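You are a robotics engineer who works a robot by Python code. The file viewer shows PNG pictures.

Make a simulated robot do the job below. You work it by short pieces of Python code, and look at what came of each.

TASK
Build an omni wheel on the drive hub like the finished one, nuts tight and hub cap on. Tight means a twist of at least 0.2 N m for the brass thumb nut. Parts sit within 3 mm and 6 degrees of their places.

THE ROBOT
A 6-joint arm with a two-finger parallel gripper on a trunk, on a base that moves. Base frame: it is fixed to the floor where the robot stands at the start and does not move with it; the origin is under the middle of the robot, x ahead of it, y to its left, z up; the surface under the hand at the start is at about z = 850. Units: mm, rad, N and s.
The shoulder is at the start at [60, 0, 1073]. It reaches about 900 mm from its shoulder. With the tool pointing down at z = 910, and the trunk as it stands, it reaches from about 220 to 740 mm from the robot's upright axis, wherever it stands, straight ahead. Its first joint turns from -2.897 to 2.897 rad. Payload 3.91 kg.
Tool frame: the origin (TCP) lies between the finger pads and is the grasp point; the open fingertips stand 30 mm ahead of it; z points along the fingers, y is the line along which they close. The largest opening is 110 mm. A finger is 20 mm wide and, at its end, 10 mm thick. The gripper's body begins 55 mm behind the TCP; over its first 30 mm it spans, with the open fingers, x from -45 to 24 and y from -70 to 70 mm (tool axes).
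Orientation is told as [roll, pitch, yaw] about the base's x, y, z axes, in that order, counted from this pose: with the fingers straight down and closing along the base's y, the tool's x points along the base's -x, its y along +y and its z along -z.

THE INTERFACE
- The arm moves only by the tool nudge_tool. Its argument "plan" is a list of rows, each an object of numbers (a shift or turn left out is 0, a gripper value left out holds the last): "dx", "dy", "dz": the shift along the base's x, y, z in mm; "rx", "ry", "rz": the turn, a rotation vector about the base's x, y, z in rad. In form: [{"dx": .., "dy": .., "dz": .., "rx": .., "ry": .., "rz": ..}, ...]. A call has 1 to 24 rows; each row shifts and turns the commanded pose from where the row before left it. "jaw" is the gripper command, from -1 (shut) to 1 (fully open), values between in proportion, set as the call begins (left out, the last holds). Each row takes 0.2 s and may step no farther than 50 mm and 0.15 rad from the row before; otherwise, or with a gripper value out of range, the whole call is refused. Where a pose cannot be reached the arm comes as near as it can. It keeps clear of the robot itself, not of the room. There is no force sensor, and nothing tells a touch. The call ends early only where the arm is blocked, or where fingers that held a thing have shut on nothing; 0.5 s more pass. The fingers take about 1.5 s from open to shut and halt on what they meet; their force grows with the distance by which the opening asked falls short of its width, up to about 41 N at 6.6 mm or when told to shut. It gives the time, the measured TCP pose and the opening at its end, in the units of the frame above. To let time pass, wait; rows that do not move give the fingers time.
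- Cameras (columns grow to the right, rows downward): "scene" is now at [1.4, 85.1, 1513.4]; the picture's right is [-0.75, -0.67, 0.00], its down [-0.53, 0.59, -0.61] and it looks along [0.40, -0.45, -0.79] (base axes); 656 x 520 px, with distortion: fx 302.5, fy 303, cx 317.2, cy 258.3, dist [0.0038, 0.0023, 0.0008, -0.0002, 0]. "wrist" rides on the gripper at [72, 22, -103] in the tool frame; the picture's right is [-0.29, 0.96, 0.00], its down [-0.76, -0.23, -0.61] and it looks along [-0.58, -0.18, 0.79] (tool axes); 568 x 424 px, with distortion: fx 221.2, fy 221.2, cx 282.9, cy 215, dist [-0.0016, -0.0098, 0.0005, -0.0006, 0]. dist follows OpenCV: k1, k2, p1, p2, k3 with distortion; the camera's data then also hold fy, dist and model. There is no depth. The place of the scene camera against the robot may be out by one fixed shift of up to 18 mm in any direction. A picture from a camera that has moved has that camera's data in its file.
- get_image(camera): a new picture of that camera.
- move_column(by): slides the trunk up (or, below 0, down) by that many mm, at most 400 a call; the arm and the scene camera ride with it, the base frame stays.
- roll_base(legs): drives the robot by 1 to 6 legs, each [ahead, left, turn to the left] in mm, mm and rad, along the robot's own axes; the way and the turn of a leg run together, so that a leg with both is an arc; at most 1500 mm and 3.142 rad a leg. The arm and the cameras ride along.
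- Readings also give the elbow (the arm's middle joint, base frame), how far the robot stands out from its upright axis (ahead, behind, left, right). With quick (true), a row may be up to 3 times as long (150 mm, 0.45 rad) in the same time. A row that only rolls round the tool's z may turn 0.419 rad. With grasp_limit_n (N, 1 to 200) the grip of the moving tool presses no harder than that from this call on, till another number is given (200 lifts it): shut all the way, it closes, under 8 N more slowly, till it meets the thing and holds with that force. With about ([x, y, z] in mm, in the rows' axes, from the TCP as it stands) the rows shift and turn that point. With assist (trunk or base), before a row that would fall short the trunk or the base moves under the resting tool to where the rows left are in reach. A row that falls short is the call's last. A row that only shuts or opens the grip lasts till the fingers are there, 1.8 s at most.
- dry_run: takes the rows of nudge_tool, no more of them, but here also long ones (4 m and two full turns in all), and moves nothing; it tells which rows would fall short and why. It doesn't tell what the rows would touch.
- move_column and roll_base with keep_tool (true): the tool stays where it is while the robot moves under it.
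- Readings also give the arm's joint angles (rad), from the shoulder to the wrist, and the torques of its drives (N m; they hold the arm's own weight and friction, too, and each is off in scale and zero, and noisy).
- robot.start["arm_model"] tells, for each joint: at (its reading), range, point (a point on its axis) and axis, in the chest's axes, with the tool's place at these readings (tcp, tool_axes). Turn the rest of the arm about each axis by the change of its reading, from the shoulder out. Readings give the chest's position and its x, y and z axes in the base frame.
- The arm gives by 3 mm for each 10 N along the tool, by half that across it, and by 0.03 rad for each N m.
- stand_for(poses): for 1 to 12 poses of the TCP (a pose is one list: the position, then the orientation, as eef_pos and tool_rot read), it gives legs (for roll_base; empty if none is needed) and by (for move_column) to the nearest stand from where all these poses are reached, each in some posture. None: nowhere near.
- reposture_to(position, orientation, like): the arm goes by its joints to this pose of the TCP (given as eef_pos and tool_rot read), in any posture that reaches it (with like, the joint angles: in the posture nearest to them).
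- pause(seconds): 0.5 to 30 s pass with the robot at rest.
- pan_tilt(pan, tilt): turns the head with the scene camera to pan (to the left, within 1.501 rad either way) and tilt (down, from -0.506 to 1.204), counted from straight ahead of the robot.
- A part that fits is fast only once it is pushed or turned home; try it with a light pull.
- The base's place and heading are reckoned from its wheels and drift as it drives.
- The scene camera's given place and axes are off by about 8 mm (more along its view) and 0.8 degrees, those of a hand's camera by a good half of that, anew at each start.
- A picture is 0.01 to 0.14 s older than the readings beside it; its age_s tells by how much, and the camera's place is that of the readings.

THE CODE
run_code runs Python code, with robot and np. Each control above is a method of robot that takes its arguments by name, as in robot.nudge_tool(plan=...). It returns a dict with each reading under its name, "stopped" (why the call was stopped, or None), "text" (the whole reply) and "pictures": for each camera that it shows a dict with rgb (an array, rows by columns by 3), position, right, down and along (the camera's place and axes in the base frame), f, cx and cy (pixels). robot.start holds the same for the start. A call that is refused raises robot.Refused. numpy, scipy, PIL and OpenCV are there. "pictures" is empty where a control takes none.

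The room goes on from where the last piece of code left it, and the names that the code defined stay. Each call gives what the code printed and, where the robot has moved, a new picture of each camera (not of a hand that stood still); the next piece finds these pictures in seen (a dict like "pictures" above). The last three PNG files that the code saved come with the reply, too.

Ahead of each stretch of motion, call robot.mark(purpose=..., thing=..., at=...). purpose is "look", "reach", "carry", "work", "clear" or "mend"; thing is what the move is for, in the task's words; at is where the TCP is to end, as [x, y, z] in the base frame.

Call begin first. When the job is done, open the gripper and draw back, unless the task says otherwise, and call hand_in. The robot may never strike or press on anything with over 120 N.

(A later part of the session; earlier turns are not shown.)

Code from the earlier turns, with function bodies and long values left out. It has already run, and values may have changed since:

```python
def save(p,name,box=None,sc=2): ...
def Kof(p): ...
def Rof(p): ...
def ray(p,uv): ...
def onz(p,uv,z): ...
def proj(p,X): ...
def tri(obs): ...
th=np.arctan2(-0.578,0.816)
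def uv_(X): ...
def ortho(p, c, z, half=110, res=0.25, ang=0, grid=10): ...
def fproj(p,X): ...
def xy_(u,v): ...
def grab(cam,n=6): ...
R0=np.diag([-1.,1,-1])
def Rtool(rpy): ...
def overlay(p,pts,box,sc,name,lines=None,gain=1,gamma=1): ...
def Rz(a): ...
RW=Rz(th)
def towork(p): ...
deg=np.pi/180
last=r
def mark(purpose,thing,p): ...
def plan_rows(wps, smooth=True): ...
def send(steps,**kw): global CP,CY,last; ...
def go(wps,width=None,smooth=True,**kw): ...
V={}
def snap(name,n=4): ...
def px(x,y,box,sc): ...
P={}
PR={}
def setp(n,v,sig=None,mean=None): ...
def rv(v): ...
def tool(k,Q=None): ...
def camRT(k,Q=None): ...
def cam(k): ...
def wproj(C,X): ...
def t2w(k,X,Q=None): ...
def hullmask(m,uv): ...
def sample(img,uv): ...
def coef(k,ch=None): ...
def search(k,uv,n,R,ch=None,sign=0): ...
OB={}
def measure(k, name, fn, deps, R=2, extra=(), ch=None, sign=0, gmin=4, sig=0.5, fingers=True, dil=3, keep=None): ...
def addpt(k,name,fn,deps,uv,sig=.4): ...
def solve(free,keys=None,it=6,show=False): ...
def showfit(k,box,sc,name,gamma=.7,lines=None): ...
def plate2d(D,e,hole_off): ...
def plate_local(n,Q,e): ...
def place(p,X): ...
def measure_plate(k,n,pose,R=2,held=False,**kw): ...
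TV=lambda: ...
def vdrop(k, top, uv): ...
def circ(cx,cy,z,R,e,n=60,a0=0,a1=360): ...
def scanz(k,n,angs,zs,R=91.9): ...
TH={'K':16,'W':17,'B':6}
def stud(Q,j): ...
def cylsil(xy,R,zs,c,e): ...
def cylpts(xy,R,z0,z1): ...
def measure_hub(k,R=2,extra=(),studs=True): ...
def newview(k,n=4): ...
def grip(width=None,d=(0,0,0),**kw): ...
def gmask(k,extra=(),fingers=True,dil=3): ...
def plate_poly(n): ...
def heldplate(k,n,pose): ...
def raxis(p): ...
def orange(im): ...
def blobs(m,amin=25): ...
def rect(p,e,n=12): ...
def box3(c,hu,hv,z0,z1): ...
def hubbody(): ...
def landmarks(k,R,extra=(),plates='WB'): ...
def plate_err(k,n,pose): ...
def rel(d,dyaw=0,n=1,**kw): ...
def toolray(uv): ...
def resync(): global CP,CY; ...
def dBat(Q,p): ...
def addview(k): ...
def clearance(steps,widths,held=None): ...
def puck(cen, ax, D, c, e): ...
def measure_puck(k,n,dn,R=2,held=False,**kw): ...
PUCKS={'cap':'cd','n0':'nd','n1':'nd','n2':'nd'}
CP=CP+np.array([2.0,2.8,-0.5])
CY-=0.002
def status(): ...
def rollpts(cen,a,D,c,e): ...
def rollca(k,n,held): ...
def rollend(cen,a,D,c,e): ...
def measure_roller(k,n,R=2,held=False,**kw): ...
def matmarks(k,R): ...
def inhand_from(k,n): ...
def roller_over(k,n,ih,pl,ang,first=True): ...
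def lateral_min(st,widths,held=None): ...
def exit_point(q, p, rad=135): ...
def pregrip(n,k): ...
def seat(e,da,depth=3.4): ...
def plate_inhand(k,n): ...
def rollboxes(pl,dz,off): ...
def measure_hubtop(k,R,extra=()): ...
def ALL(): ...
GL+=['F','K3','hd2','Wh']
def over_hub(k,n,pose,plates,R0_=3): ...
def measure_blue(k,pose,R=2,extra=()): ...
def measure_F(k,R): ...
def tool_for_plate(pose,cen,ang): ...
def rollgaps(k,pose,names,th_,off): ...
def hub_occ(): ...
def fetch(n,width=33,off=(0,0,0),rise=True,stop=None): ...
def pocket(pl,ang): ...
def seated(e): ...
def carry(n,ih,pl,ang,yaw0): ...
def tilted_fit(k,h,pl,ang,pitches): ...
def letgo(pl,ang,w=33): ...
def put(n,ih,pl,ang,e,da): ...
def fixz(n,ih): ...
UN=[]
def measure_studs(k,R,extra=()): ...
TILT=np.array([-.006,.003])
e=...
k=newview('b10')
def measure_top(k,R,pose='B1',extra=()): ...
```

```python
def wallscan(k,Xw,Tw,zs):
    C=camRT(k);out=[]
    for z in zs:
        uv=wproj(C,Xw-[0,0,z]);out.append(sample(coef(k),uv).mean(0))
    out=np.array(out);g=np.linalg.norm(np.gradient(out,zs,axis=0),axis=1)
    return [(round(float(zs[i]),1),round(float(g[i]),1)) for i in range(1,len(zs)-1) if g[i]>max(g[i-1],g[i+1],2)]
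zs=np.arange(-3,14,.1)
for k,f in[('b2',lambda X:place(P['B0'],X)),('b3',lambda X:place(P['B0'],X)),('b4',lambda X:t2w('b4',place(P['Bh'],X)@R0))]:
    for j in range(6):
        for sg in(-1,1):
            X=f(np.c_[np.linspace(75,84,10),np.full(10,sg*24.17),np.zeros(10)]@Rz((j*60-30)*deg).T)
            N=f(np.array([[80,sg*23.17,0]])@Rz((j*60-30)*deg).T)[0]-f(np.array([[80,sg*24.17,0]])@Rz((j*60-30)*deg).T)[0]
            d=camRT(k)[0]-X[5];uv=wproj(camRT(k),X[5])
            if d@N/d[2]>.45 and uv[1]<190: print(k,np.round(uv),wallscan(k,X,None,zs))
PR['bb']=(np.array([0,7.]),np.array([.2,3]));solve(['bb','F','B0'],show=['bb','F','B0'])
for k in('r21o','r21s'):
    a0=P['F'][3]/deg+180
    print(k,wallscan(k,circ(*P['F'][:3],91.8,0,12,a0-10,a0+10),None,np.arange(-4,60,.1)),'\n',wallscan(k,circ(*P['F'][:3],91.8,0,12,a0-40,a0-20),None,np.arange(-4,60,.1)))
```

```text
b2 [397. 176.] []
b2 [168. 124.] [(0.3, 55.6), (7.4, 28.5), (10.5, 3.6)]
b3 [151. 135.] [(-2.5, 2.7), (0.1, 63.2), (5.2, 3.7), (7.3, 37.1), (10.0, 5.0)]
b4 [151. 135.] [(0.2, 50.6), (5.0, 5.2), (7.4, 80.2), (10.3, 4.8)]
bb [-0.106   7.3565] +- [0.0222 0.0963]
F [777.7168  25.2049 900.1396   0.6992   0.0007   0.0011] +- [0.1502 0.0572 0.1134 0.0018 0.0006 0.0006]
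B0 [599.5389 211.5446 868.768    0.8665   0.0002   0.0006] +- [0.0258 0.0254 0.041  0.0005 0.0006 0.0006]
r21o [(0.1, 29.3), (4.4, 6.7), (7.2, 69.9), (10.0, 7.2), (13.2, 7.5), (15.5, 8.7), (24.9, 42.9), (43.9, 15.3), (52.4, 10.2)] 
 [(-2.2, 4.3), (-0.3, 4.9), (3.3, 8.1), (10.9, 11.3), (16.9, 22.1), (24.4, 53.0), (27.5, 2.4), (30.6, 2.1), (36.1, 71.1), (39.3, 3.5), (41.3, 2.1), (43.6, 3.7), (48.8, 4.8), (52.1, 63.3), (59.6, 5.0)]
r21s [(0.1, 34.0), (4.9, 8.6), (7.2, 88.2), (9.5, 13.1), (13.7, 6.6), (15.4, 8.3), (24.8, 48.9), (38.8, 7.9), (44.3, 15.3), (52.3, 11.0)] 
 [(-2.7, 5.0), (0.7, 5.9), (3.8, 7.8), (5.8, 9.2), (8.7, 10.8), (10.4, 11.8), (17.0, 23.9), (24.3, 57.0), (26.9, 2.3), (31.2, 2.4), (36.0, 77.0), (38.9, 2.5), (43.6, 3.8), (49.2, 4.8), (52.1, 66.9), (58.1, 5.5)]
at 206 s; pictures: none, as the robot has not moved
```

```python
st=plan_rows([(CP[0],CP[1]-.5,1022,None,14),(CP[0],CP[1]-.5,1046,None,12)]);st=np.c_[st,np.zeros((len(st),2))];st[-2:,4:]=-TILT/2
send(st);TILT=np.zeros(2)
TH['B']=7.3
def hub_occ(): return [cylpts(stud(P,j),4,985,P['H'][2]+66) for j in range(3)]+[cylpts(P['H'][:2],11.7,984,985),cylpts(P['H'][:2],4,985,P['H'][2]+62)]
k=newview('b11')
def measure_tips(k,R,extra=(),js=(0,1,2)):
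    for j in js:
        measure(k,'tp%d'%j,lambda Q,c,e,j=j:circ(*stud(Q,j),Q['H'][2]+Q['tp'][1],Q['tp'][0],e,12),['H','tp','dim'],R,extra=extra,dil=1,sig=.7)
        measure(k,'th%d'%j,lambda Q,c,e,j=j:cylsil(stud(Q,j),Q['hd2'][0],Q['H'][2]+np.linspace(56,63,5),c,e),['H','hd2','dim'],R,extra=extra,dil=1)
setp('tp',[3.3,65.5],[.5,.3]);GL+=['tp','B1','W2','Bh']
for R in(4,2,1.2):
    matmarks(k,R);measure_F(k,R);measure_top(k,R)
    if R<3: measure_tips(k,1.2)
    solve(['T_'+k,'B1','tp'],show=['B1','T_'+k,'tp'] if R==1.2 else False)
for n in('Kh','Wh','Bh'): PR[n]=(np.r_[P[n][0],0,P[n][2:]],np.array([5,.12,5,.1,.1,.1]))
for kk in [kk for kk in OB if (kk[1]=='Wh' and kk[0] not in('w8','w10','w11')) or (kk[1]=='Bh' and kk[0] not in('b4','b5')) or kk==('b10','B1')]: OB.pop(kk)
solve(ALL(),it=4,show=['he','fw','H','hd','dB','B1','n0','n1','n2','cap','tp']);print(P['B1'][:3]-P['H'][:3],(P['B1'][3]-P['H'][3])/deg)
showfit(k,(130,10,450,270),4.5,'a.png')
def azim(p):
    c=RW.T@np.array(last['chest position']);x=RW.T@np.array(last['chest axes'][0]);d=np.array(p[:2])-(c+60*x)[:2];return np.arctan2(d[1],d[0])/deg
print(azim(CP)-CY/deg,last['joint angles'][6]/deg,[azim(P[n]) for n in('n0','n1','n2')],[azim(stud(P,j)) for j in range(3)])
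for kk in list(V)[-45:]: print(kk,round(V[kk]['cmd'][3]/deg),np.round(P['T_'+kk][:3]-V[kk]['cmd'][:3],1),np.round(P['T_'+kk][3:]*1000,1),end=' | ')
```

```text
t 207.5 cmd [ 478.8 -123.1 1046. ] -30.85 meas-cmd [-1.8  2.2  1. ] rp [-0.001, -0.002] dyaw 0.38 w 108.8 q7 0.62 tq [-0.12, -16.54, 0.29, -9.34, -0.03, 0.08, 0.01]
T_b11 -reading [ 0.1836 -0.4063 -0.6282 -0.0014 -0.0004  0.0005] -cmd [-2.57  1.12  0.01] [-0.0049 -0.0018  0.0061]
B1 [ 476.3082 -122.4757  985.2656    0.5129    0.0041   -0.0021] +- [0.0587 0.0707 0.0983 0.0014 0.0022 0.002 ]
tp [ 3.1902 65.8709] +- [0.106 0.223]
he [ 2.1737  1.5451 -0.0156 -0.0061  0.003  -0.004 ] +- [0.1313 0.0749 0.1642 0.0003 0.0003 0.0004]
fw [ 9.1579 30.1711] +- [0.1897 0.2792]
H [ 476.5172 -122.2928  932.8055    0.5173    0.        0.    ] +- [0.0943 0.098  0.2075 0.001  0.001  0.001 ]
hd [ 48.2122  11.7264  51.4996   3.3452  65.4305  60.      75.     -78.    ] +- [0.079  0.0313 0.292  0.0521 0.2565 4.     4.     5.    ]
dB [ 0.3599  0.295  -0.3493  0.0004] +- [0.1356 0.1418 0.1496 0.0004]
cap [ 357.8617 -351.6171  864.3063    0.       -0.0039    0.0025] +- [0.1655 0.1729 0.1871 0.001  0.0018 0.0018]
n0 [ 367.1084 -403.7046  869.3047    0.        0.0008   -0.0005] +- [0.1845 0.1893 0.1796 0.001  0.0018 0.0018]
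n1 [ 362.4012 -491.8317  869.1903    0.       -0.0017   -0.0004] +- [0.2242 0.2286 0.1856 0.001  0.0018 0.0018]
n2 [ 366.9971 -581.5895  868.8207    0.       -0.0003   -0.0004] +- [0.2668 0.285  0.2039 0.001  0.0019 0.0019]
tp [ 3.1666 65.8015] +- [0.1049 0.2478]
B1 [ 476.1248 -122.4333  985.2434    0.5138    0.0038    0.0006] +- [0.1572 0.1697 0.2567 0.002  0.0031 0.0032]
[-0.3923 -0.1405 52.4379] -0.19873844978327113
35.64453504757489 35.52338329811104 [np.float64(-38.78577481485818), np.float64(-47.96098420004816), np.float64(-54.19433535414353)] [np.float64(6.8563863457039025), np.float64(8.01553437318066), np.float64(-0.025315702915060728)]
w6 -30 [-2.1 -0.5  0.8] [-8.  -5.7  1.3] | w7 -31 [-1.9 -0.1  4.9] [-12.3 -11.7  -2. ] | w8 -31 [-1.2 -0.4  1.7] [16.4 24.9  5.8] | w9 -32 [-0.4  0.4  4.1] [ 7.7 22.9 13.1] | w10 -31 [-0.7 -0.3  0.8] [17.6 22.7 -1.6] | w11 -31 [-1.  -0.4  2.8] [10.9 20.  -1.5] | w12 -31 [-2.2 -1.9  2.1] [-3.8 -3.2  0.2] | r22g -90 [-1.5  0.1  1.1] [-3.6  2.3  2.9] | r22o -91 [-2.3 -0.1  0.9] [-3.6 -0.5 -0.3] | r22s -91 [-1.2 -0.   1.4] [-3.6  0.1 -0.1] | r12g -90 [-2.1 -0.6  1.6] [0.2 1.6 2.8] | r12o -31 [-2.3 -1.4  1.7] [-3.6  0.2 -0.5] | r12s -31 [-1.8 -0.   7.7] [ -5.6 -10.8  -2. ] | r12u -31 [-1.1 -1.1  2.1] [-5.7 -1.1 -3.7] | r12v -31 [-0.4 -0.9  2.1] [-2.2  1.1  5.2] | r12w -31 [-1.4 -0.6  2.2] [-2.3  1.6  4.5] | r02g -91 [-1.2 -0.3 -0.1] [ 0.8 -2.4  2.7] | r02g2 -91 [-1.5 -0.3  0.9] [ 2.  -2.4  1.4] | r02o -91 [-2.9 -0.4  0.3] [-1.   0.5 -0.8] | r02m -91 [-1.9  0.   1.2] [-1.7 -0.2 -3.2] | r02s -91 [-1.5  0.4  1.2] [-2.4  1.2  4.5] | r23g -90 [-0.7  0.1  0.3] [-2.   2.5  2.3] | r23o -151 [-1.4 -0.3  0.4] [-2.6  1.7  0.7] | r23m -151 [-1.3 -0.6  0.7] [-2.7  2.3  1. ] | r23s -151 [-1.5  0.2  1.1] [-2.5  1.   2.5] | r13g -90 [-0.7 -0.7  0.2]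 [-3.   0.4  5.1] | r13o -31 [-3.2  0.4  0.2] [-0.6  0.2  2.1] | r13m -31 [-3.  -0.2  0.6] [ 0.2 -0.3  6.9] | r13s -31 [-2.7  0.6  0.9] [ 0.1 -1.3  1.9] | r03g -90 [-2.4 -0.1  0.5] [-5.1  0.7  3.3] | r03f -90 [-2.   0.7  0.9] [-4.6 -0.   3.5] | r03o 29 [-2.9 -0.2  0.2] [-2.9  0.5 -0.4] | r03m 29 [-3.   0.2 -0.3] [-2.1 -1.7  4.4] | r03s 29 [-2.9  0.6  1.4] [-2.  -1.7  2.8] | b1 29 [-2.8 -0.3  1.4] [-2.4 -2.1  3.4] | b2 -10 [-2.3 -0.3 -1.2] [-4.5 -2.2  2.5] | b3 -10 [-2.6  0.2 -1.2] [-4.3 -2.2  1.8] | b4 -30 [-2.3  0.   0.8] [-1.  -4.1  4.3] | b5 -30 [-2.5 -0.4  0.2] [-8.5  1.5  5.2] | b6 -31 [-2.7 -0.2  0.5] [-8.5  1.2  6. ] | b7 -31 [-2.4 -0.2  0.4] [-8.9 -0.2  7.8] | b8 -31 [-2.3  0.3  1.1] [-10.1  -0.4  11.8] | b9 -31 [-2.4  0.4  5.8] [-4.3 -4.6 11.7] | b10 -31 [-3.   0.6  0.7] [-4.2 -1.4  6.8] | b11 -31 [-2.6  0.8 -0.1] [-4.8 -2.1  6.3] |
at 207 s; pictures: scene, wrist, a.png
```

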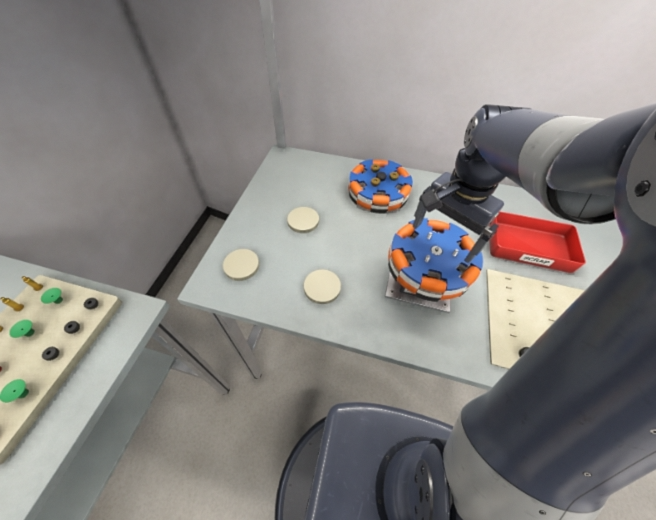

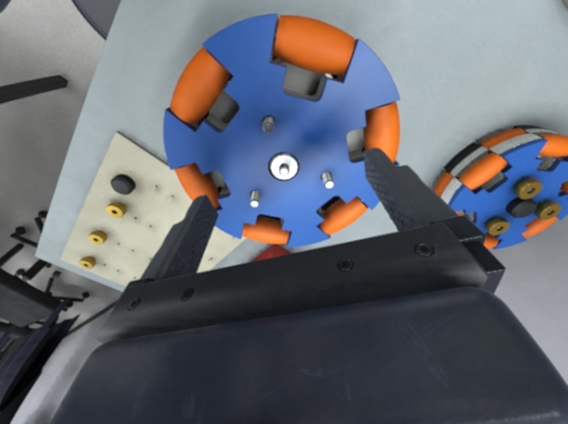

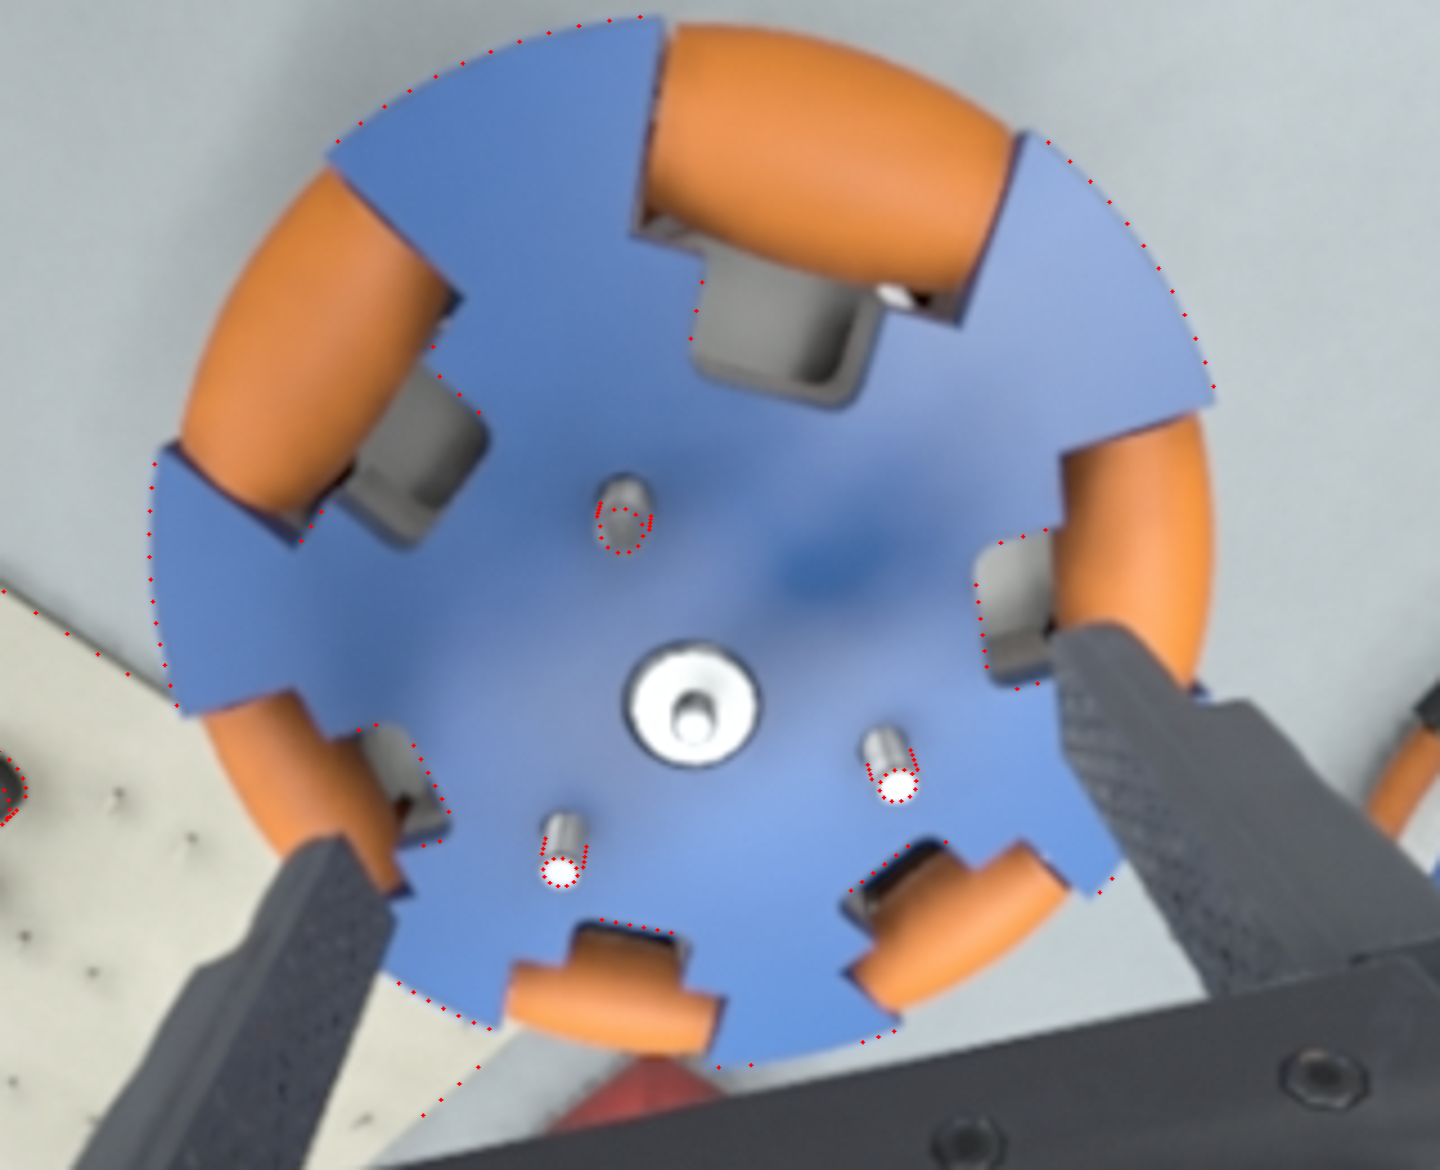

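```python
CP=CP+np.array([-2.1,-.1,.4])
def puck_inhand(k,n):
    t,Rt=tool(k);return (Rt@R0).T@(P[n][:3]-t)
def locate_mat(k):
    newview(k)
    for R in(4,2,1.2):
        matmarks(k,R);solve(['T_'+k])
    solve(['T_'+k]+list(PUCKS),it=2);print('true-cmd',np.round(tool(k)[0]-CP,2),P['T_'+k][3:])
def reach_puck(n,yaw,thing,rise=None,width=36,depth=8.5):
    p=P[n][:3];q=CP.copy();y0=CY/deg;x,t=exit_point(q,p,165);w0=last['grip_width'];zc=1047
    st=plan_rows(([(q[0],q[1],zc,None,14)] if rise else [])+[(*x,zc,y0+(yaw-y0)*.42),(p[0],p[1],950,y0+(yaw-y0)*.9),(p[0],p[1],p[2]+38,yaw,22)])
    m,cl=lateral_min(st,[w0,width]);assert m>=11,cl
    mark('reach',thing,p+[0,0,30-depth]);send(st,**({} if abs(width-w0)<3 else {'jaw':width/55-1}))
    locate_mat(n+'a');d=P[n][:3]+[0,0,30-depth]-tool(n+'a')[0];print(d);assert np.abs(d[:2]).max()<3.5
    send(np.array([[d[0],d[1],d[2]*.3,0],[0,0,d[2]*.4,0],[0,0,d[2]*.3,0]]))
    locate_mat(n+'g');ih=puck_inhand(n+'g',n);print('before grip',ih);return ih
ih=reach_puck('n0',126,'brass thumb nut')
save(np.hstack([showfit(kk,(200,100,400,270),4,None) for kk in('n0a','n0g')]),'a.png',None,1)
```

```text
t 212.6 cmd [ 367.1 -403.7  907.3] 126.0 meas-cmd [ 0.8 -0.8 -1.1] rp [0.003, -0.005] dyaw 0.3 w 36.7 q7 -2.885 tq [0.02, -19.92, 0.35, -6.2, 0.0, -0.02, -0.04]
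true-cmd [ 1.16 -1.57 -0.39] [0.0037 0.006  0.0075]
[ -1.1614   1.5784 -16.1038]
t 213.5 cmd [ 365.9 -402.1  891.2] 126.0 meas-cmd [ 0.2 -0.9  0.7] rp [0.003, -0.005] dyaw 0.3 w 36.7 q7 -2.883 tq [0.61, -20.33, 0.24, -5.33, -0.01, -0.1, -0.11]
true-cmd [ 1.15 -1.45  0.54] [0.0031 0.0061 0.0079]
before grip [ -0.2367  -0.0228 -22.4184]
at 214 s; pictures: scene, wrist, a.png
```

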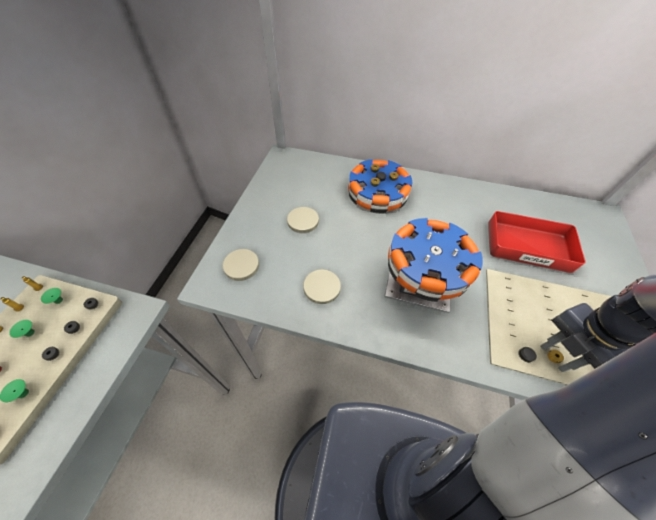

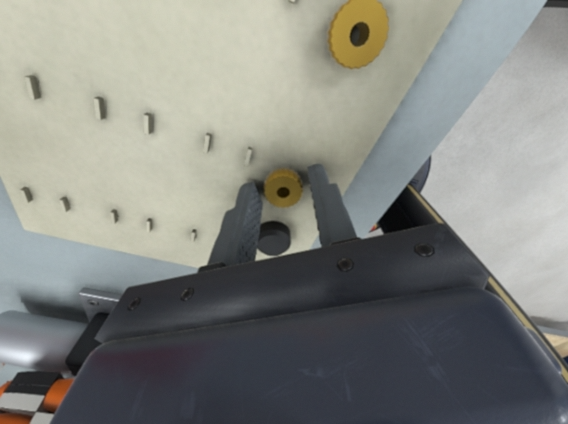

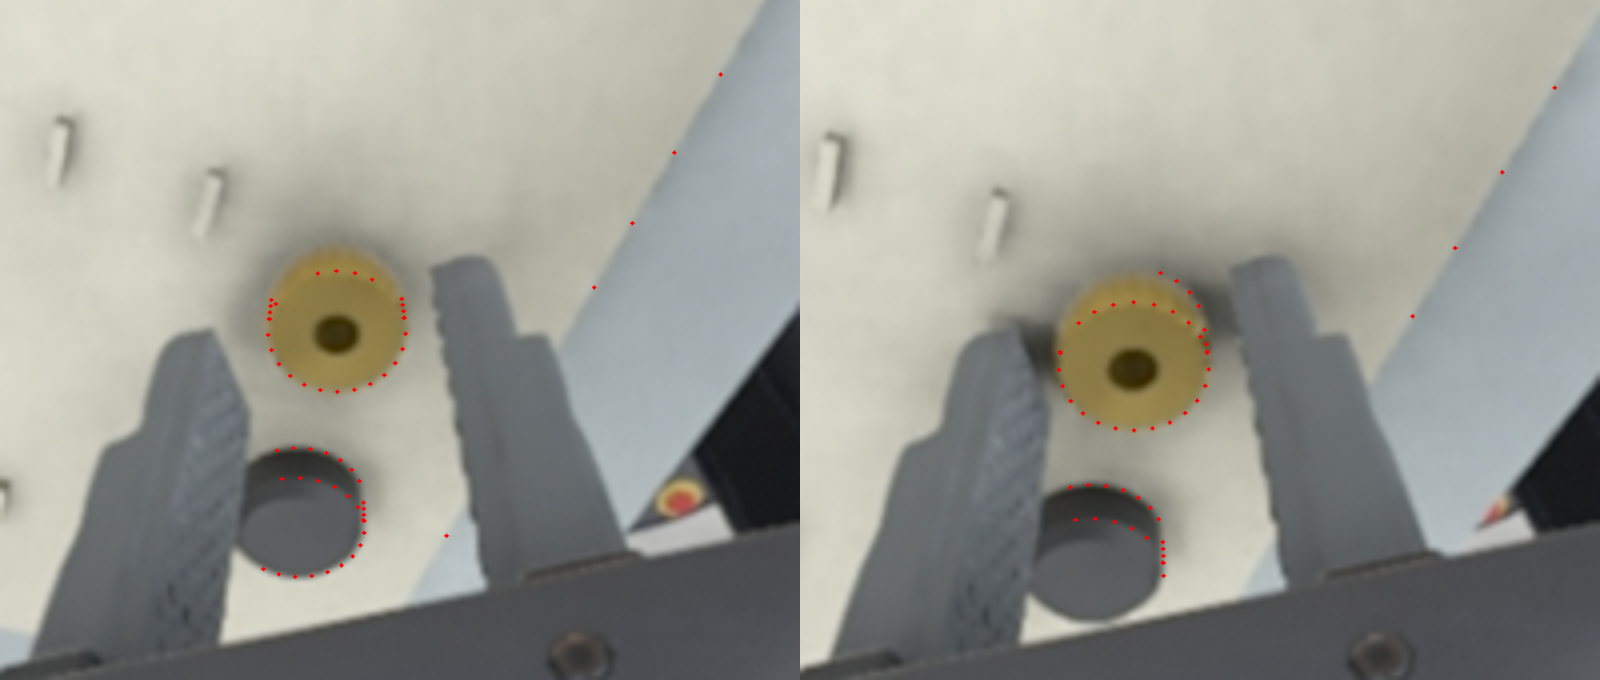

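```python
HN=np.vstack([circ(0,0,38,r_,0,12) for r_ in(0,8,13)])
NUTS=[]
def carry_puck(n,ih,xy,yaw,zh,thing,err=(0,0),zc=1052,tilt=(0,0),wr=(22,26)):
    assert np.abs(ih[:2]).max()<1.3
    grip();assert wr[0]<last['grip_width']<wr[1]
    dn=PUCKS.pop(n);setp(n+'h',[ih[0],0,ih[2],0,0,0],[1,.3,.4,.001,.003,.01])
    p=CP.copy();y0=CY/deg;q=np.array(xy)-(Rz(yaw*deg)@[ih[0],0,0])[:2]-err;x,t=exit_point(q,p,135)
    st=plan_rows([(p[0],p[1],925,None,18),(*x,zc,yaw+(y0-yaw)*t),(q[0],q[1],zc,yaw),(q[0],q[1],zh-ih[2],yaw,10)])
    m,cl=lateral_min(st,[25],HN);assert m>=8,cl
    st=np.c_[st,np.zeros((len(st),2))];st[1,4:]=tilt
    mark('carry',thing,(*q,zh-ih[2]-4));send(st)
def puck_over(k,n,dn,xy,js,new=True):
    if new: newview(k)
    h=n+'h'
    for R in(3,1.2):
        measure_puck(k,h,dn,R,held=True,fingers=1,dil=0)
        if dn=='nd': measure(k,h+'o',lambda Q,c,e:t2w(k,circ(*Q[h][:3],Q['nh'][0],e,16)@R0,Q),[h,'nh'],R,fingers=False)
        solve([h]+(['nh'] if dn=='nd' else []),keys=[kk for kk in OB if kk[0]==k])
    ex=[t2w(k,cylpts(P[h][:2],P[dn][0]+.5,P[h][2]-16,P[h][2]+2)@R0)]+NUTS
    for R in(4,2,1.2):
        measure_top(k,R,extra=ex)
        if R<3: measure_tips(k,1.2,ex,js)
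        solve(['T_'+k])
    X=t2w(k,P[h][:3]@R0);e=X-np.r_[xy,P['B1'][2]]
    print(k,'inhand',np.round(P[h],3),'top - (stud, plate)',np.round(e,2),'true-cmd',np.round(tool(k)[0]-CP,2),np.round(P['T_'+k][3:],4),len(OB[(k,'B1')]['q']),round(float(np.median(np.abs(OB[(k,'B1')]['res'](P)/OB[(k,'B1')]['wt']))),2))
    return e
setp('nh',[4],.5);PR['B1']=(np.r_[P['B1'][:4],0,0],np.array([5,5,5,.1,.001,.001]));solve(['B1'])
carry_puck('n0',ih,stud(P,0),172,998.5+4+15.5,'brass thumb nut',tilt=(-.003,-.0035))
e=puck_over('n0o','n0','nd',stud(P,0),(1,2))
showfit('n0o',(130,10,450,270),4.5,'a.png')
```

```text
t 214.3 cmd [ 365.9 -402.1  891.2] 126.0 meas-cmd [ 0.3 -0.2  0.5] rp [0.003, -0.005] dyaw 0.3 w 24.7 q7 -2.88 tq [-0.1, -19.85, 0.11, -5.36, 0.0, 0.01, -0.1]
t 218.4 cmd [ 507.6 -104.4 1040.4] 172.0 meas-cmd [-0.5 -0.1  1.5] rp [0.001, 0.006] dyaw 0.08 w 24.7 q7 -2.883 tq [0.47, -20.43, 0.1, -9.64, 0.05, 0.0, -0.09]
n0o inhand [ -0.475  -0.117 -22.583   0.      0.     -0.   ] top - (stud, plate) [ 0.61 -0.88 32.79] true-cmd [ 0.23 -0.91  0.13] [-0.0024 -0.0056  0.0009] 60 0.13
at 218 s; pictures: scene, wrist, a.png
```

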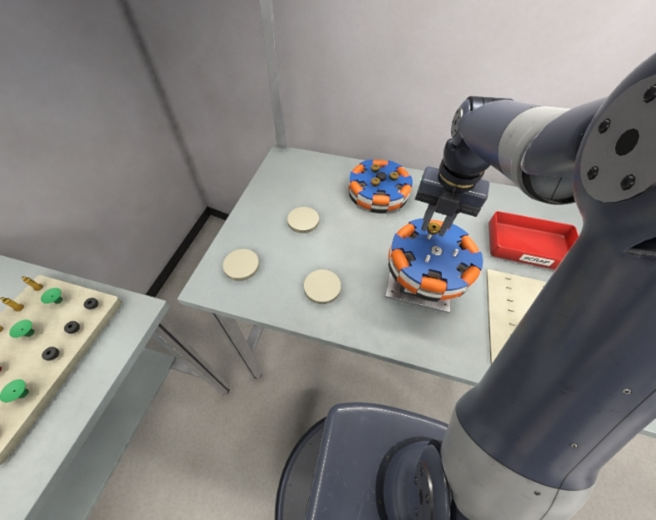

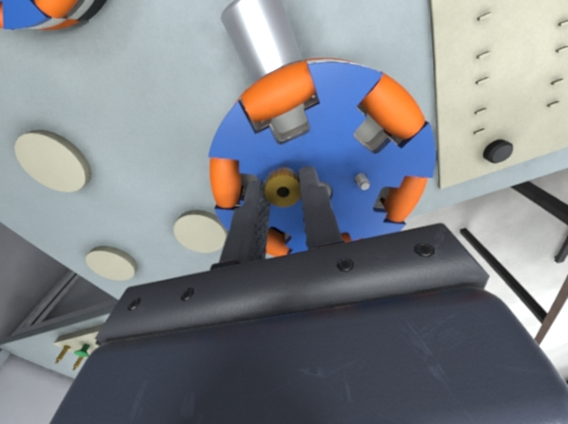

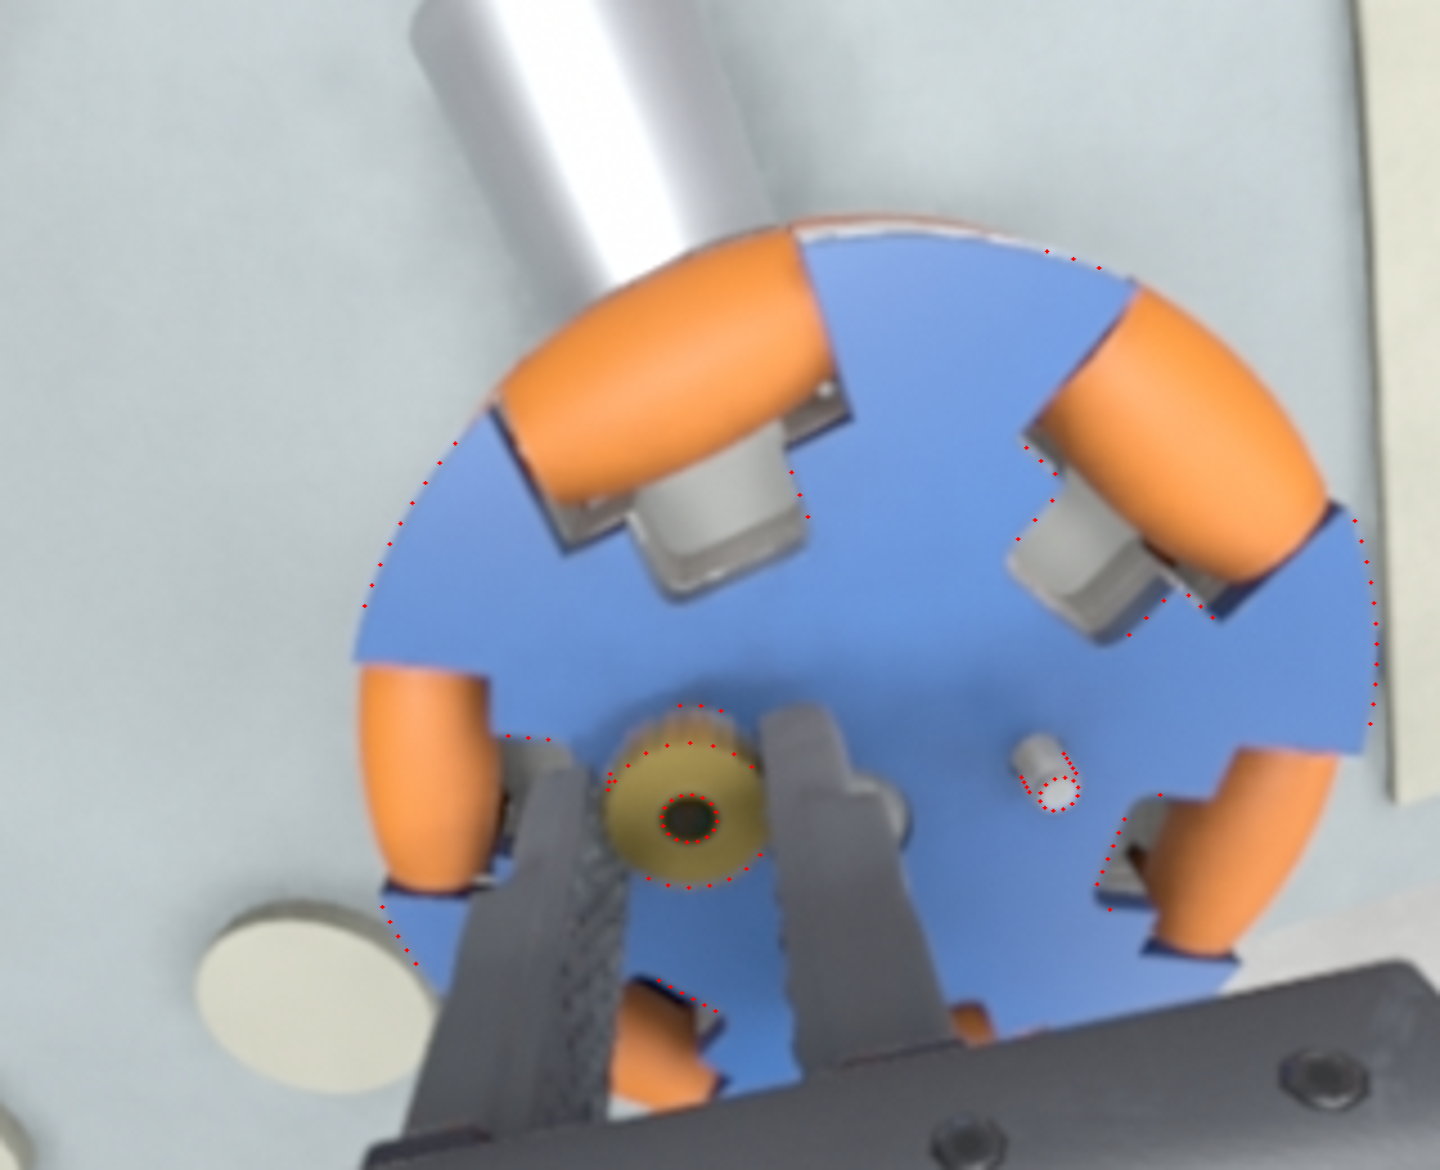

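```python
send(np.array([[-e[0],-e[1],-1.2,0,.0,.002],[0,0,-1.2,0,0,0]]))
e=puck_over('n0p','n0','nd',stud(P,0),(1,2))
send(np.array([[-e[0]*.8,-e[1]*.8,-1,0],[0,0,-2.5,0],[0,0,-2.5,0]]))
e=puck_over('n0q','n0','nd',stud(P,0),(1,2));print(P['nh'])
```

```text
t 219.1 cmd [ 507.  -103.6 1038. ] 172.0 meas-cmd [ 0.3 -0.1 -1.9] rp [0.001, 0.006] dyaw 0.08 w 24.7 q7 -2.882 tq [0.0, -19.58, -0.04, -9.66, -0.03, -0.03, 0.01]
n0p inhand [ -0.507  -0.131 -22.556   0.      0.      0.001] top - (stud, plate) [ 1.2  -0.11 29.93] true-cmd [ 1.4  -1.01 -0.36] [-0.0035 -0.0058  0.0012] 60 0.11
t 220.0 cmd [ 506.  -103.5 1032. ] 172.0 meas-cmd [-0.   0.1  0.4] rp [0.001, 0.006] dyaw 0.08 w 24.7 q7 -2.88 tq [-0.12, -19.76, 0.23, -9.07, 0.02, -0.08, -0.04]
n0q inhand [ -0.643  -0.161 -22.387   0.     -0.      0.   ] top - (stud, plate) [-0.55  0.57 24.34] true-cmd [ 0.47 -0.42 -0.12] [-0.0037 -0.0059  0.0015] 62 0.16
[4.1033]
at 220 s; pictures: scene, wrist
```

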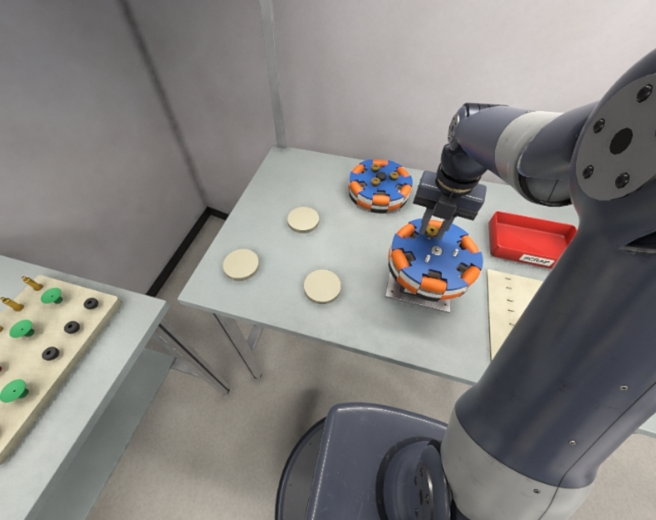

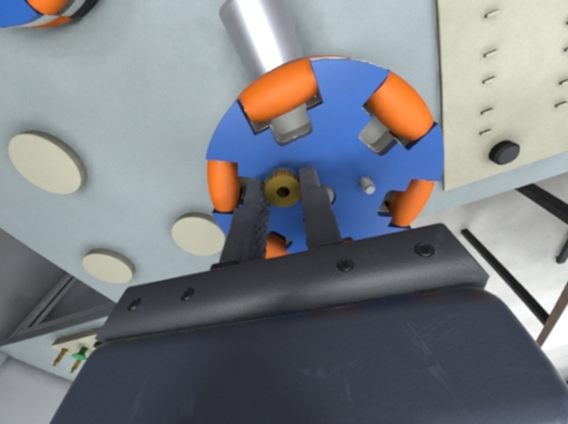

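```python
send(np.array([[.3,-.35,-2.2,0],[0,0,-2.3,0]]))
e=puck_over('n0r','n0','nd',stud(P,0),(1,2))
```

```text
t 220.7 cmd [ 506.3 -103.8 1027.5] 172.0 meas-cmd [ 0.6 -0.   0.5] rp [0.001, 0.006] dyaw 0.08 w 24.7 q7 -2.882 tq [0.03, -19.22, 0.21, -8.14, 0.0, -0.14, -0.12]
n0r inhand [ -0.715  -0.072 -22.415   0.     -0.     -0.001] top - (stud, plate) [ 0.13  0.05 20.84] true-cmd [ 0.79 -0.51  0.91] [-0.0026 -0.0058  0.0007] 60 0.2
at 221 s; pictures: scene, wrist
```

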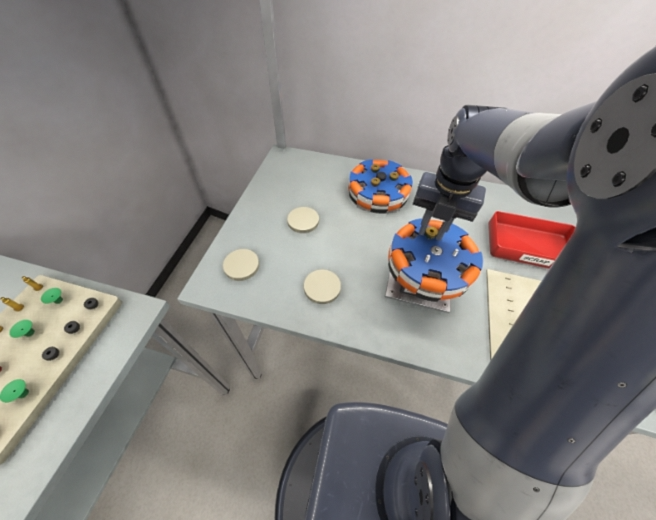

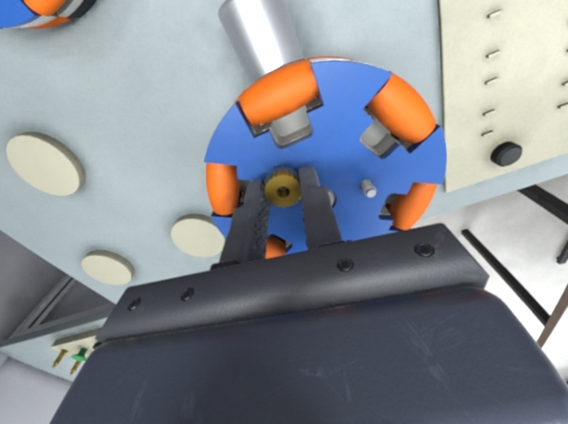

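```python
for j in range(3):
    a=P['F'][3]+j*120*deg;n='fn%d'%j
    setp(n,[*(P['F'][:2]+36*np.array([np.cos(a),np.sin(a)])),P['F'][2]+15.5,0,0,0],[.2,.2,5,.001,.001,.001])
    for R in(3,1.2):
        for k in('w4','w5','b4'): measure_puck(k,n,'nd',R)
        solve([n])
    print('finished nut top',P[n][2]-P['F'][2])
setp('fc',[*P['F'][:2],P['F'][2]+11,0,0,0],[.2,.2,5,.001,.001,.001])
for R in(3,1.2):
    for k in('w4','w5','b4'): measure_puck(k,'fc','cd',R,extra=[cylpts(P['fn%d'%j][:2],12.5,904,916) for j in range(3)],dil=1)
    solve(['fc'])
print('finished cap top',P['fc'][2]-P['F'][2])
mark('work','brass thumb nut',CP-[0,0,5])
rel((0,0,-1.7))
e=puck_over('n0s','n0','nd',stud(P,0),(1,2))
def roll(a):
    n=int(np.ceil(abs(a)/23.5));return send(np.array([[0,0,0,a*deg/n]]*n))
roll(-92)
e=puck_over('n0t','n0','nd',stud(P,0),(1,2))
```

```text
finished nut top 15.122098379482054
finished nut top 15.26963657992394
finished nut top 14.877831714005424
finished cap top 10.632290395557447
t 221.0 cmd [ 506.3 -103.8 1025.8] 172.0 meas-cmd [ 0.6 -0.   2.2] rp [0.001, 0.006] dyaw 0.08 w 24.7 q7 -2.882 tq [-0.69, -16.93, 0.22, -6.76, 0.14, -0.07, -0.06]
n0s inhand [ -0.705  -0.071 -22.422   0.     -0.     -0.001] top - (stud, plate) [ 0.12  0.04 20.8 ] true-cmd [ 0.78 -0.52  2.57] [-0.0026 -0.0061  0.0007] 60 0.19
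t 222.2 cmd [ 506.3 -103.8 1025.8] 80.0 meas-cmd [0.8 1.5 1.7] rp [-0.003, 0.003] dyaw 0.57 w 24.7 q7 -1.281 tq [1.23, -16.18, -0.01, -4.92, -0.35, 0.42, 0.02]
n0t inhand [ -0.432  -0.109 -22.431   0.      0.     -0.005] top - (stud, plate) [ 0.15  0.25 20.74] true-cmd [1.58 0.12 2.52] [-0.0036 -0.0015  0.0109] 83 0.17
at 222 s; pictures: scene, wrist
```

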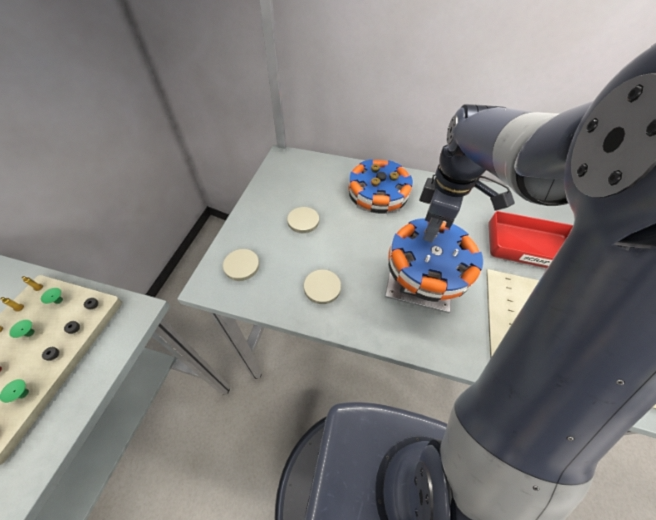

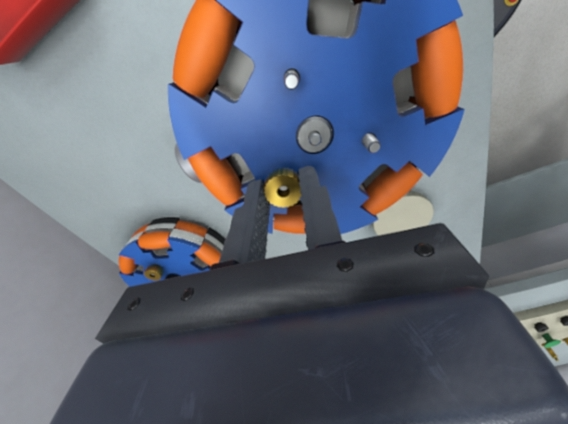

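```python
roll(-117)
e=puck_over('n0u','n0','nd',stud(P,0),(1,2))
```

```text
t 223.8 cmd [ 506.3 -103.8 1025.8] -37.0 meas-cmd [ 1.9 -0.4  1. ] rp [0.0, -0.008] dyaw 0.18 w 24.7 q7 0.763 tq [-1.5, -17.58, 0.37, -4.8, 0.62, 0.96, -0.04]
n0u inhand [ -0.5    -0.054 -22.365   0.     -0.     -0.004] top - (stud, plate) [ 0.1  -0.14 20.31] true-cmd [ 1.91 -0.93  2.04] [-0.0052 -0.006   0.0039] 93 0.15
at 224 s; pictures: scene, wrist
```

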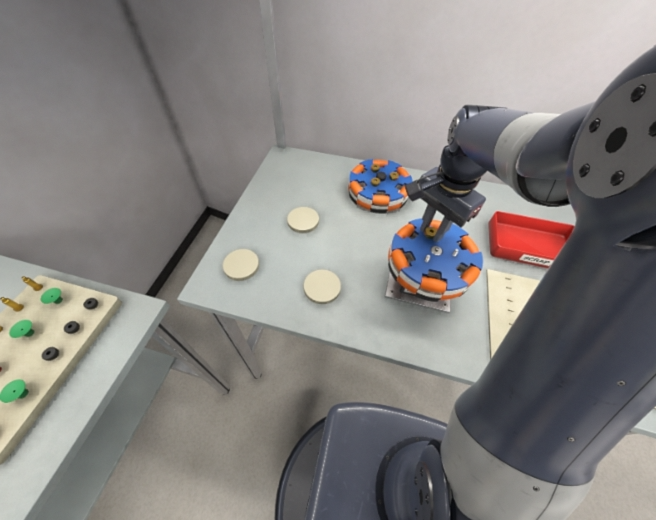

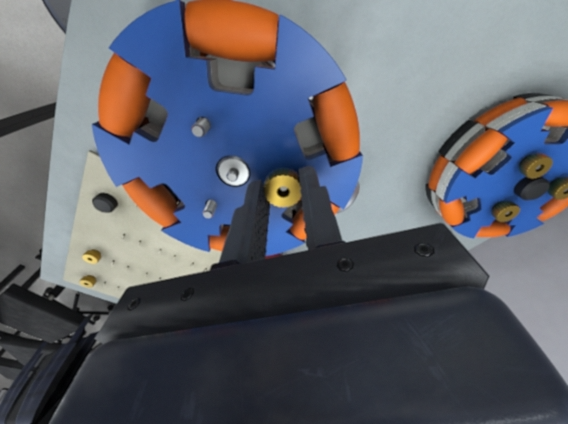

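```python
send(np.vstack([[.9,-.5,0,-5*deg]]+[[0,0,0,-23.4*deg]]*5))
e=puck_over('n0v','n0','nd',stud(P,0),(1,2))
assert e[2]<20.25
def tq7(): return last['joint torques'][6]+.06
def dyaw(): return ((last['tool_rot'][2]-th-CY+np.pi)%(2*np.pi)-np.pi)/deg
grip(33);roll(331)
e=puck_over('n0w','n0','nd',stud(P,0),(1,2))
showfit('n0w',(200,100,400,270),5,'a.png')
```

```text
t 225.3 cmd [ 507.2 -104.3 1025.8] -159.0 meas-cmd [-0.4  0.7  0.6] rp [0.002, -0.001] dyaw 0.24 w 24.7 q7 2.89 tq [-0.65, -19.19, 0.15, -9.35, 0.08, -0.59, -0.06]
n0v inhand [ -0.51   -0.07  -22.413   0.     -0.     -0.005] top - (stud, plate) [ 0.09 -0.   19.95] true-cmd [ 0.29 -0.36  1.72] [-0.002   0.0017  0.0048] 56 0.11
t 226.2 cmd [ 507.2 -104.3 1025.8] -159.0 meas-cmd [ 0.6 -0.  -1.1] rp [0.002, -0.001] dyaw 0.24 w 32.7 q7 2.89 tq [0.51, -19.44, 0.29, -8.66, 0.03, -0.11, -0.08]
t 229.6 cmd [ 507.2 -104.3 1025.8] 172.0 meas-cmd [ 0.4 -0.4  0.2] rp [0.002, -0.002] dyaw 0.53 w 32.7 q7 -2.89 tq [-0.13, -19.45, 0.23, -9.03, -0.07, -0.04, -0.04]
n0w inhand [  0.527   0.116 -22.191   0.      0.     -0.005] top - (stud, plate) [-0.51  0.32 18.67] true-cmd [0.67 0.25 0.22] [-0.0013  0.0015  0.0074] 55 0.17
at 230 s; pictures: scene, wrist, a.png
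```

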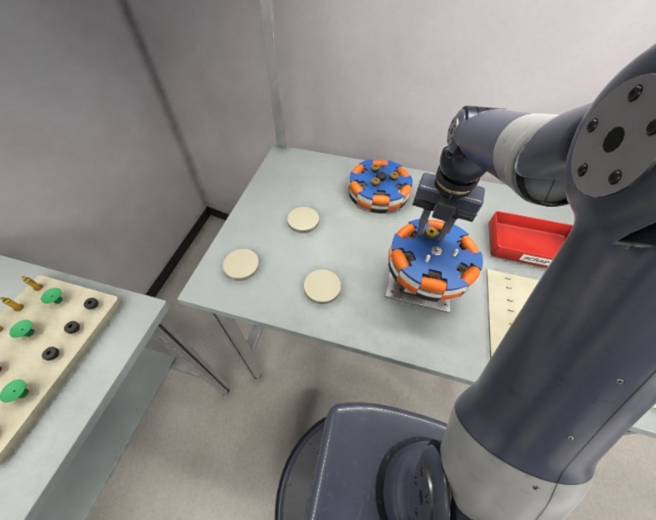

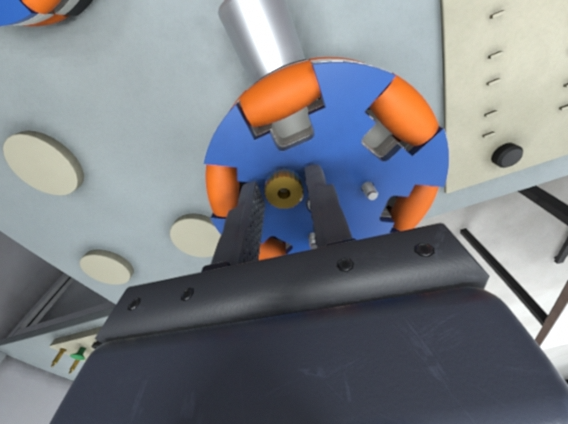

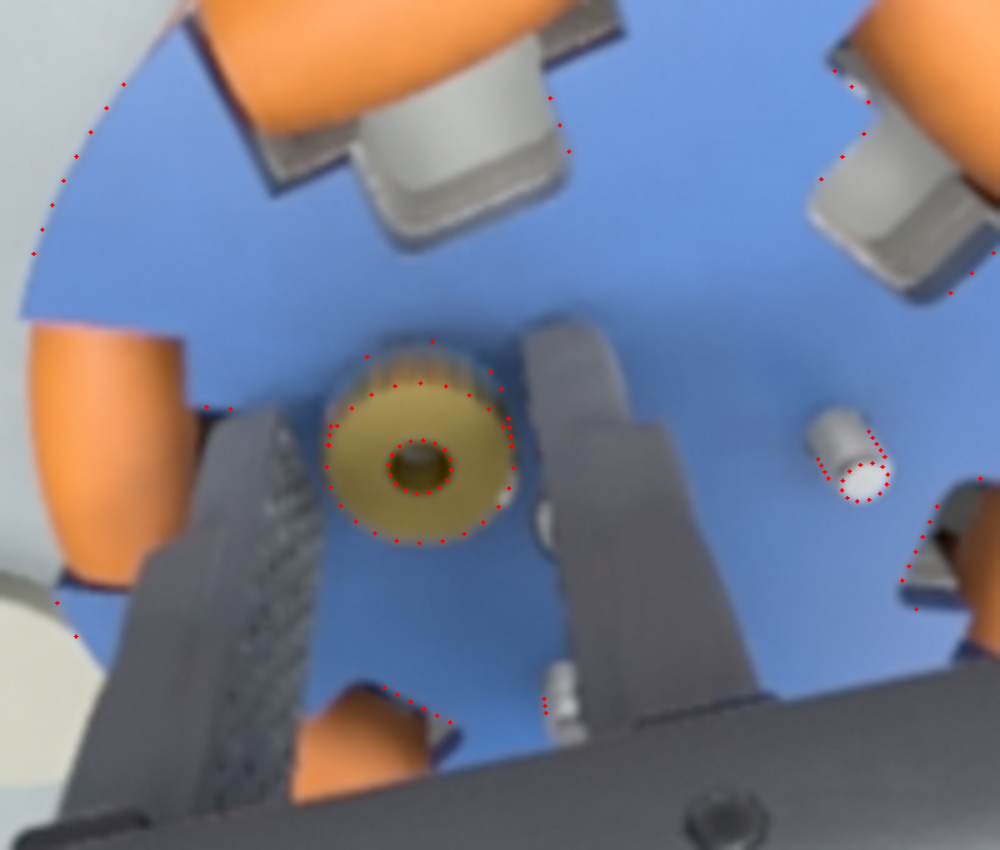

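```python
NS=0
def nut_height(j,k=None,guess=None):
    global NS
    if k is None: NS+=1;k='ns%d'%NS;newview(k)
    n='z%d'%j
    if guess is not None or n not in P: setp(n,[guess or 19.9],3)
    cen=lambda Q:np.r_[stud(Q,j),Q['B1'][2]+Q[n][0]]
    ex=[cylpts(stud(P,j),13,987,cen(P)[2]+2)]+NUTS;js=[i for i in FREE if i!=j]
    for R in(4,2,1.2):
        measure_top(k,R,extra=ex)
        if R<3: measure_tips(k,1.2,ex,js)
        solve(['T_'+k])
    for R in(2.5,1.2):
        measure(k,n,lambda Q,c,e:np.vstack([circ(*cen(Q),Q['nh'][0],e,16),circ(*cen(Q),Q['nd'][0],e,24)]),[n],R,dil=0);solve([n],keys=[(k,n)])
    OB.pop((k,n));t,Rt=tool(k)
    print(k,'nut top',round(P[n][0],2),'in hand',np.round((Rt@R0).T@(cen(P)-t),2),'true-cmd',np.round(t-V[k]['cmd'][:3],2),'torque',round(tq7(),2),'dyaw',round(dyaw(),2))
    return P[n][0]
FREE=[0,1,2]
for k in('n0s','n0t','n0u','n0v','n0w'): nut_height(0,k)
def rows_roll(a):
    n=int(np.ceil(abs(a)/23.7));return [[0,0,0,a*deg/n]]*n
def stroke(a,f=22): send(np.array([[0,0,0,0.]]+rows_roll(-a)),jaw=-1.0,grasp_limit_n=f)
def rewind(a,dz=-1.15): send(np.array([[0,0,0,0.]]+rows_roll(a-7)+[[0,0,dz,7*deg]]),jaw=33/55-1)
stroke(331);h=nut_height(0)
rewind(331);stroke(331);h=nut_height(0)
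```

```text
n0s nut top 20.74 in hand [ -0.59  -0.01 -22.48] true-cmd [ 0.78 -0.52  2.57] torque 0.02 dyaw 0.53
n0t nut top 20.9 in hand [ -0.68   0.   -22.27] true-cmd [1.59 0.09 2.52] torque 0.02 dyaw 0.53
n0u nut top 20.57 in hand [ -0.66  -0.   -22.11] true-cmd [ 1.91 -0.93  2.04] torque 0.02 dyaw 0.53
n0v nut top 19.85 in hand [ -0.44  -0.1  -22.52] true-cmd [ 0.28 -0.36  1.74] torque 0.02 dyaw 0.53
n0w nut top 19.75 in hand [ -0.02   0.37 -21.11] true-cmd [0.67 0.25 0.22] torque 0.02 dyaw 0.53
t 233.9 cmd [ 507.2 -104.3 1025.8] -159.0 meas-cmd [-0.4 -0.1 -0.6] rp [0.001, -0.002] dyaw 0.41 w 24.9 q7 2.887 tq [-0.86, -24.75, 0.14, -11.94, 0.12, 0.11, -0.11]
ns1 nut top 18.67 in hand [  0.34  -0.05 -20.83] true-cmd [ 0.97 -0.04 -1.14] torque -0.05 dyaw 0.41
t 238.5 cmd [ 507.2 -104.3 1024.7] 172.0 meas-cmd [-1.   0.1  1.1] rp [0.0, -0.005] dyaw 0.25 w 33.1 q7 -2.889 tq [-0.19, -20.44, 0.25, -8.72, 0.03, -0.13, -0.01]
t 242.5 cmd [ 507.2 -104.3 1024.7] -159.0 meas-cmd [-0.5 -0.9 -1.3] rp [0.002, -0.002] dyaw 0.3 w 25.3 q7 2.892 tq [-1.48, -20.72, 0.33, -8.94, 0.51, 0.07, 0.0]
ns2 nut top 17.48 in hand [ -0.5   -0.12 -21.39] true-cmd [ 0.23 -0.41 -0.63] torque 0.06 dyaw 0.3
at 243 s; pictures: scene, wrist
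```

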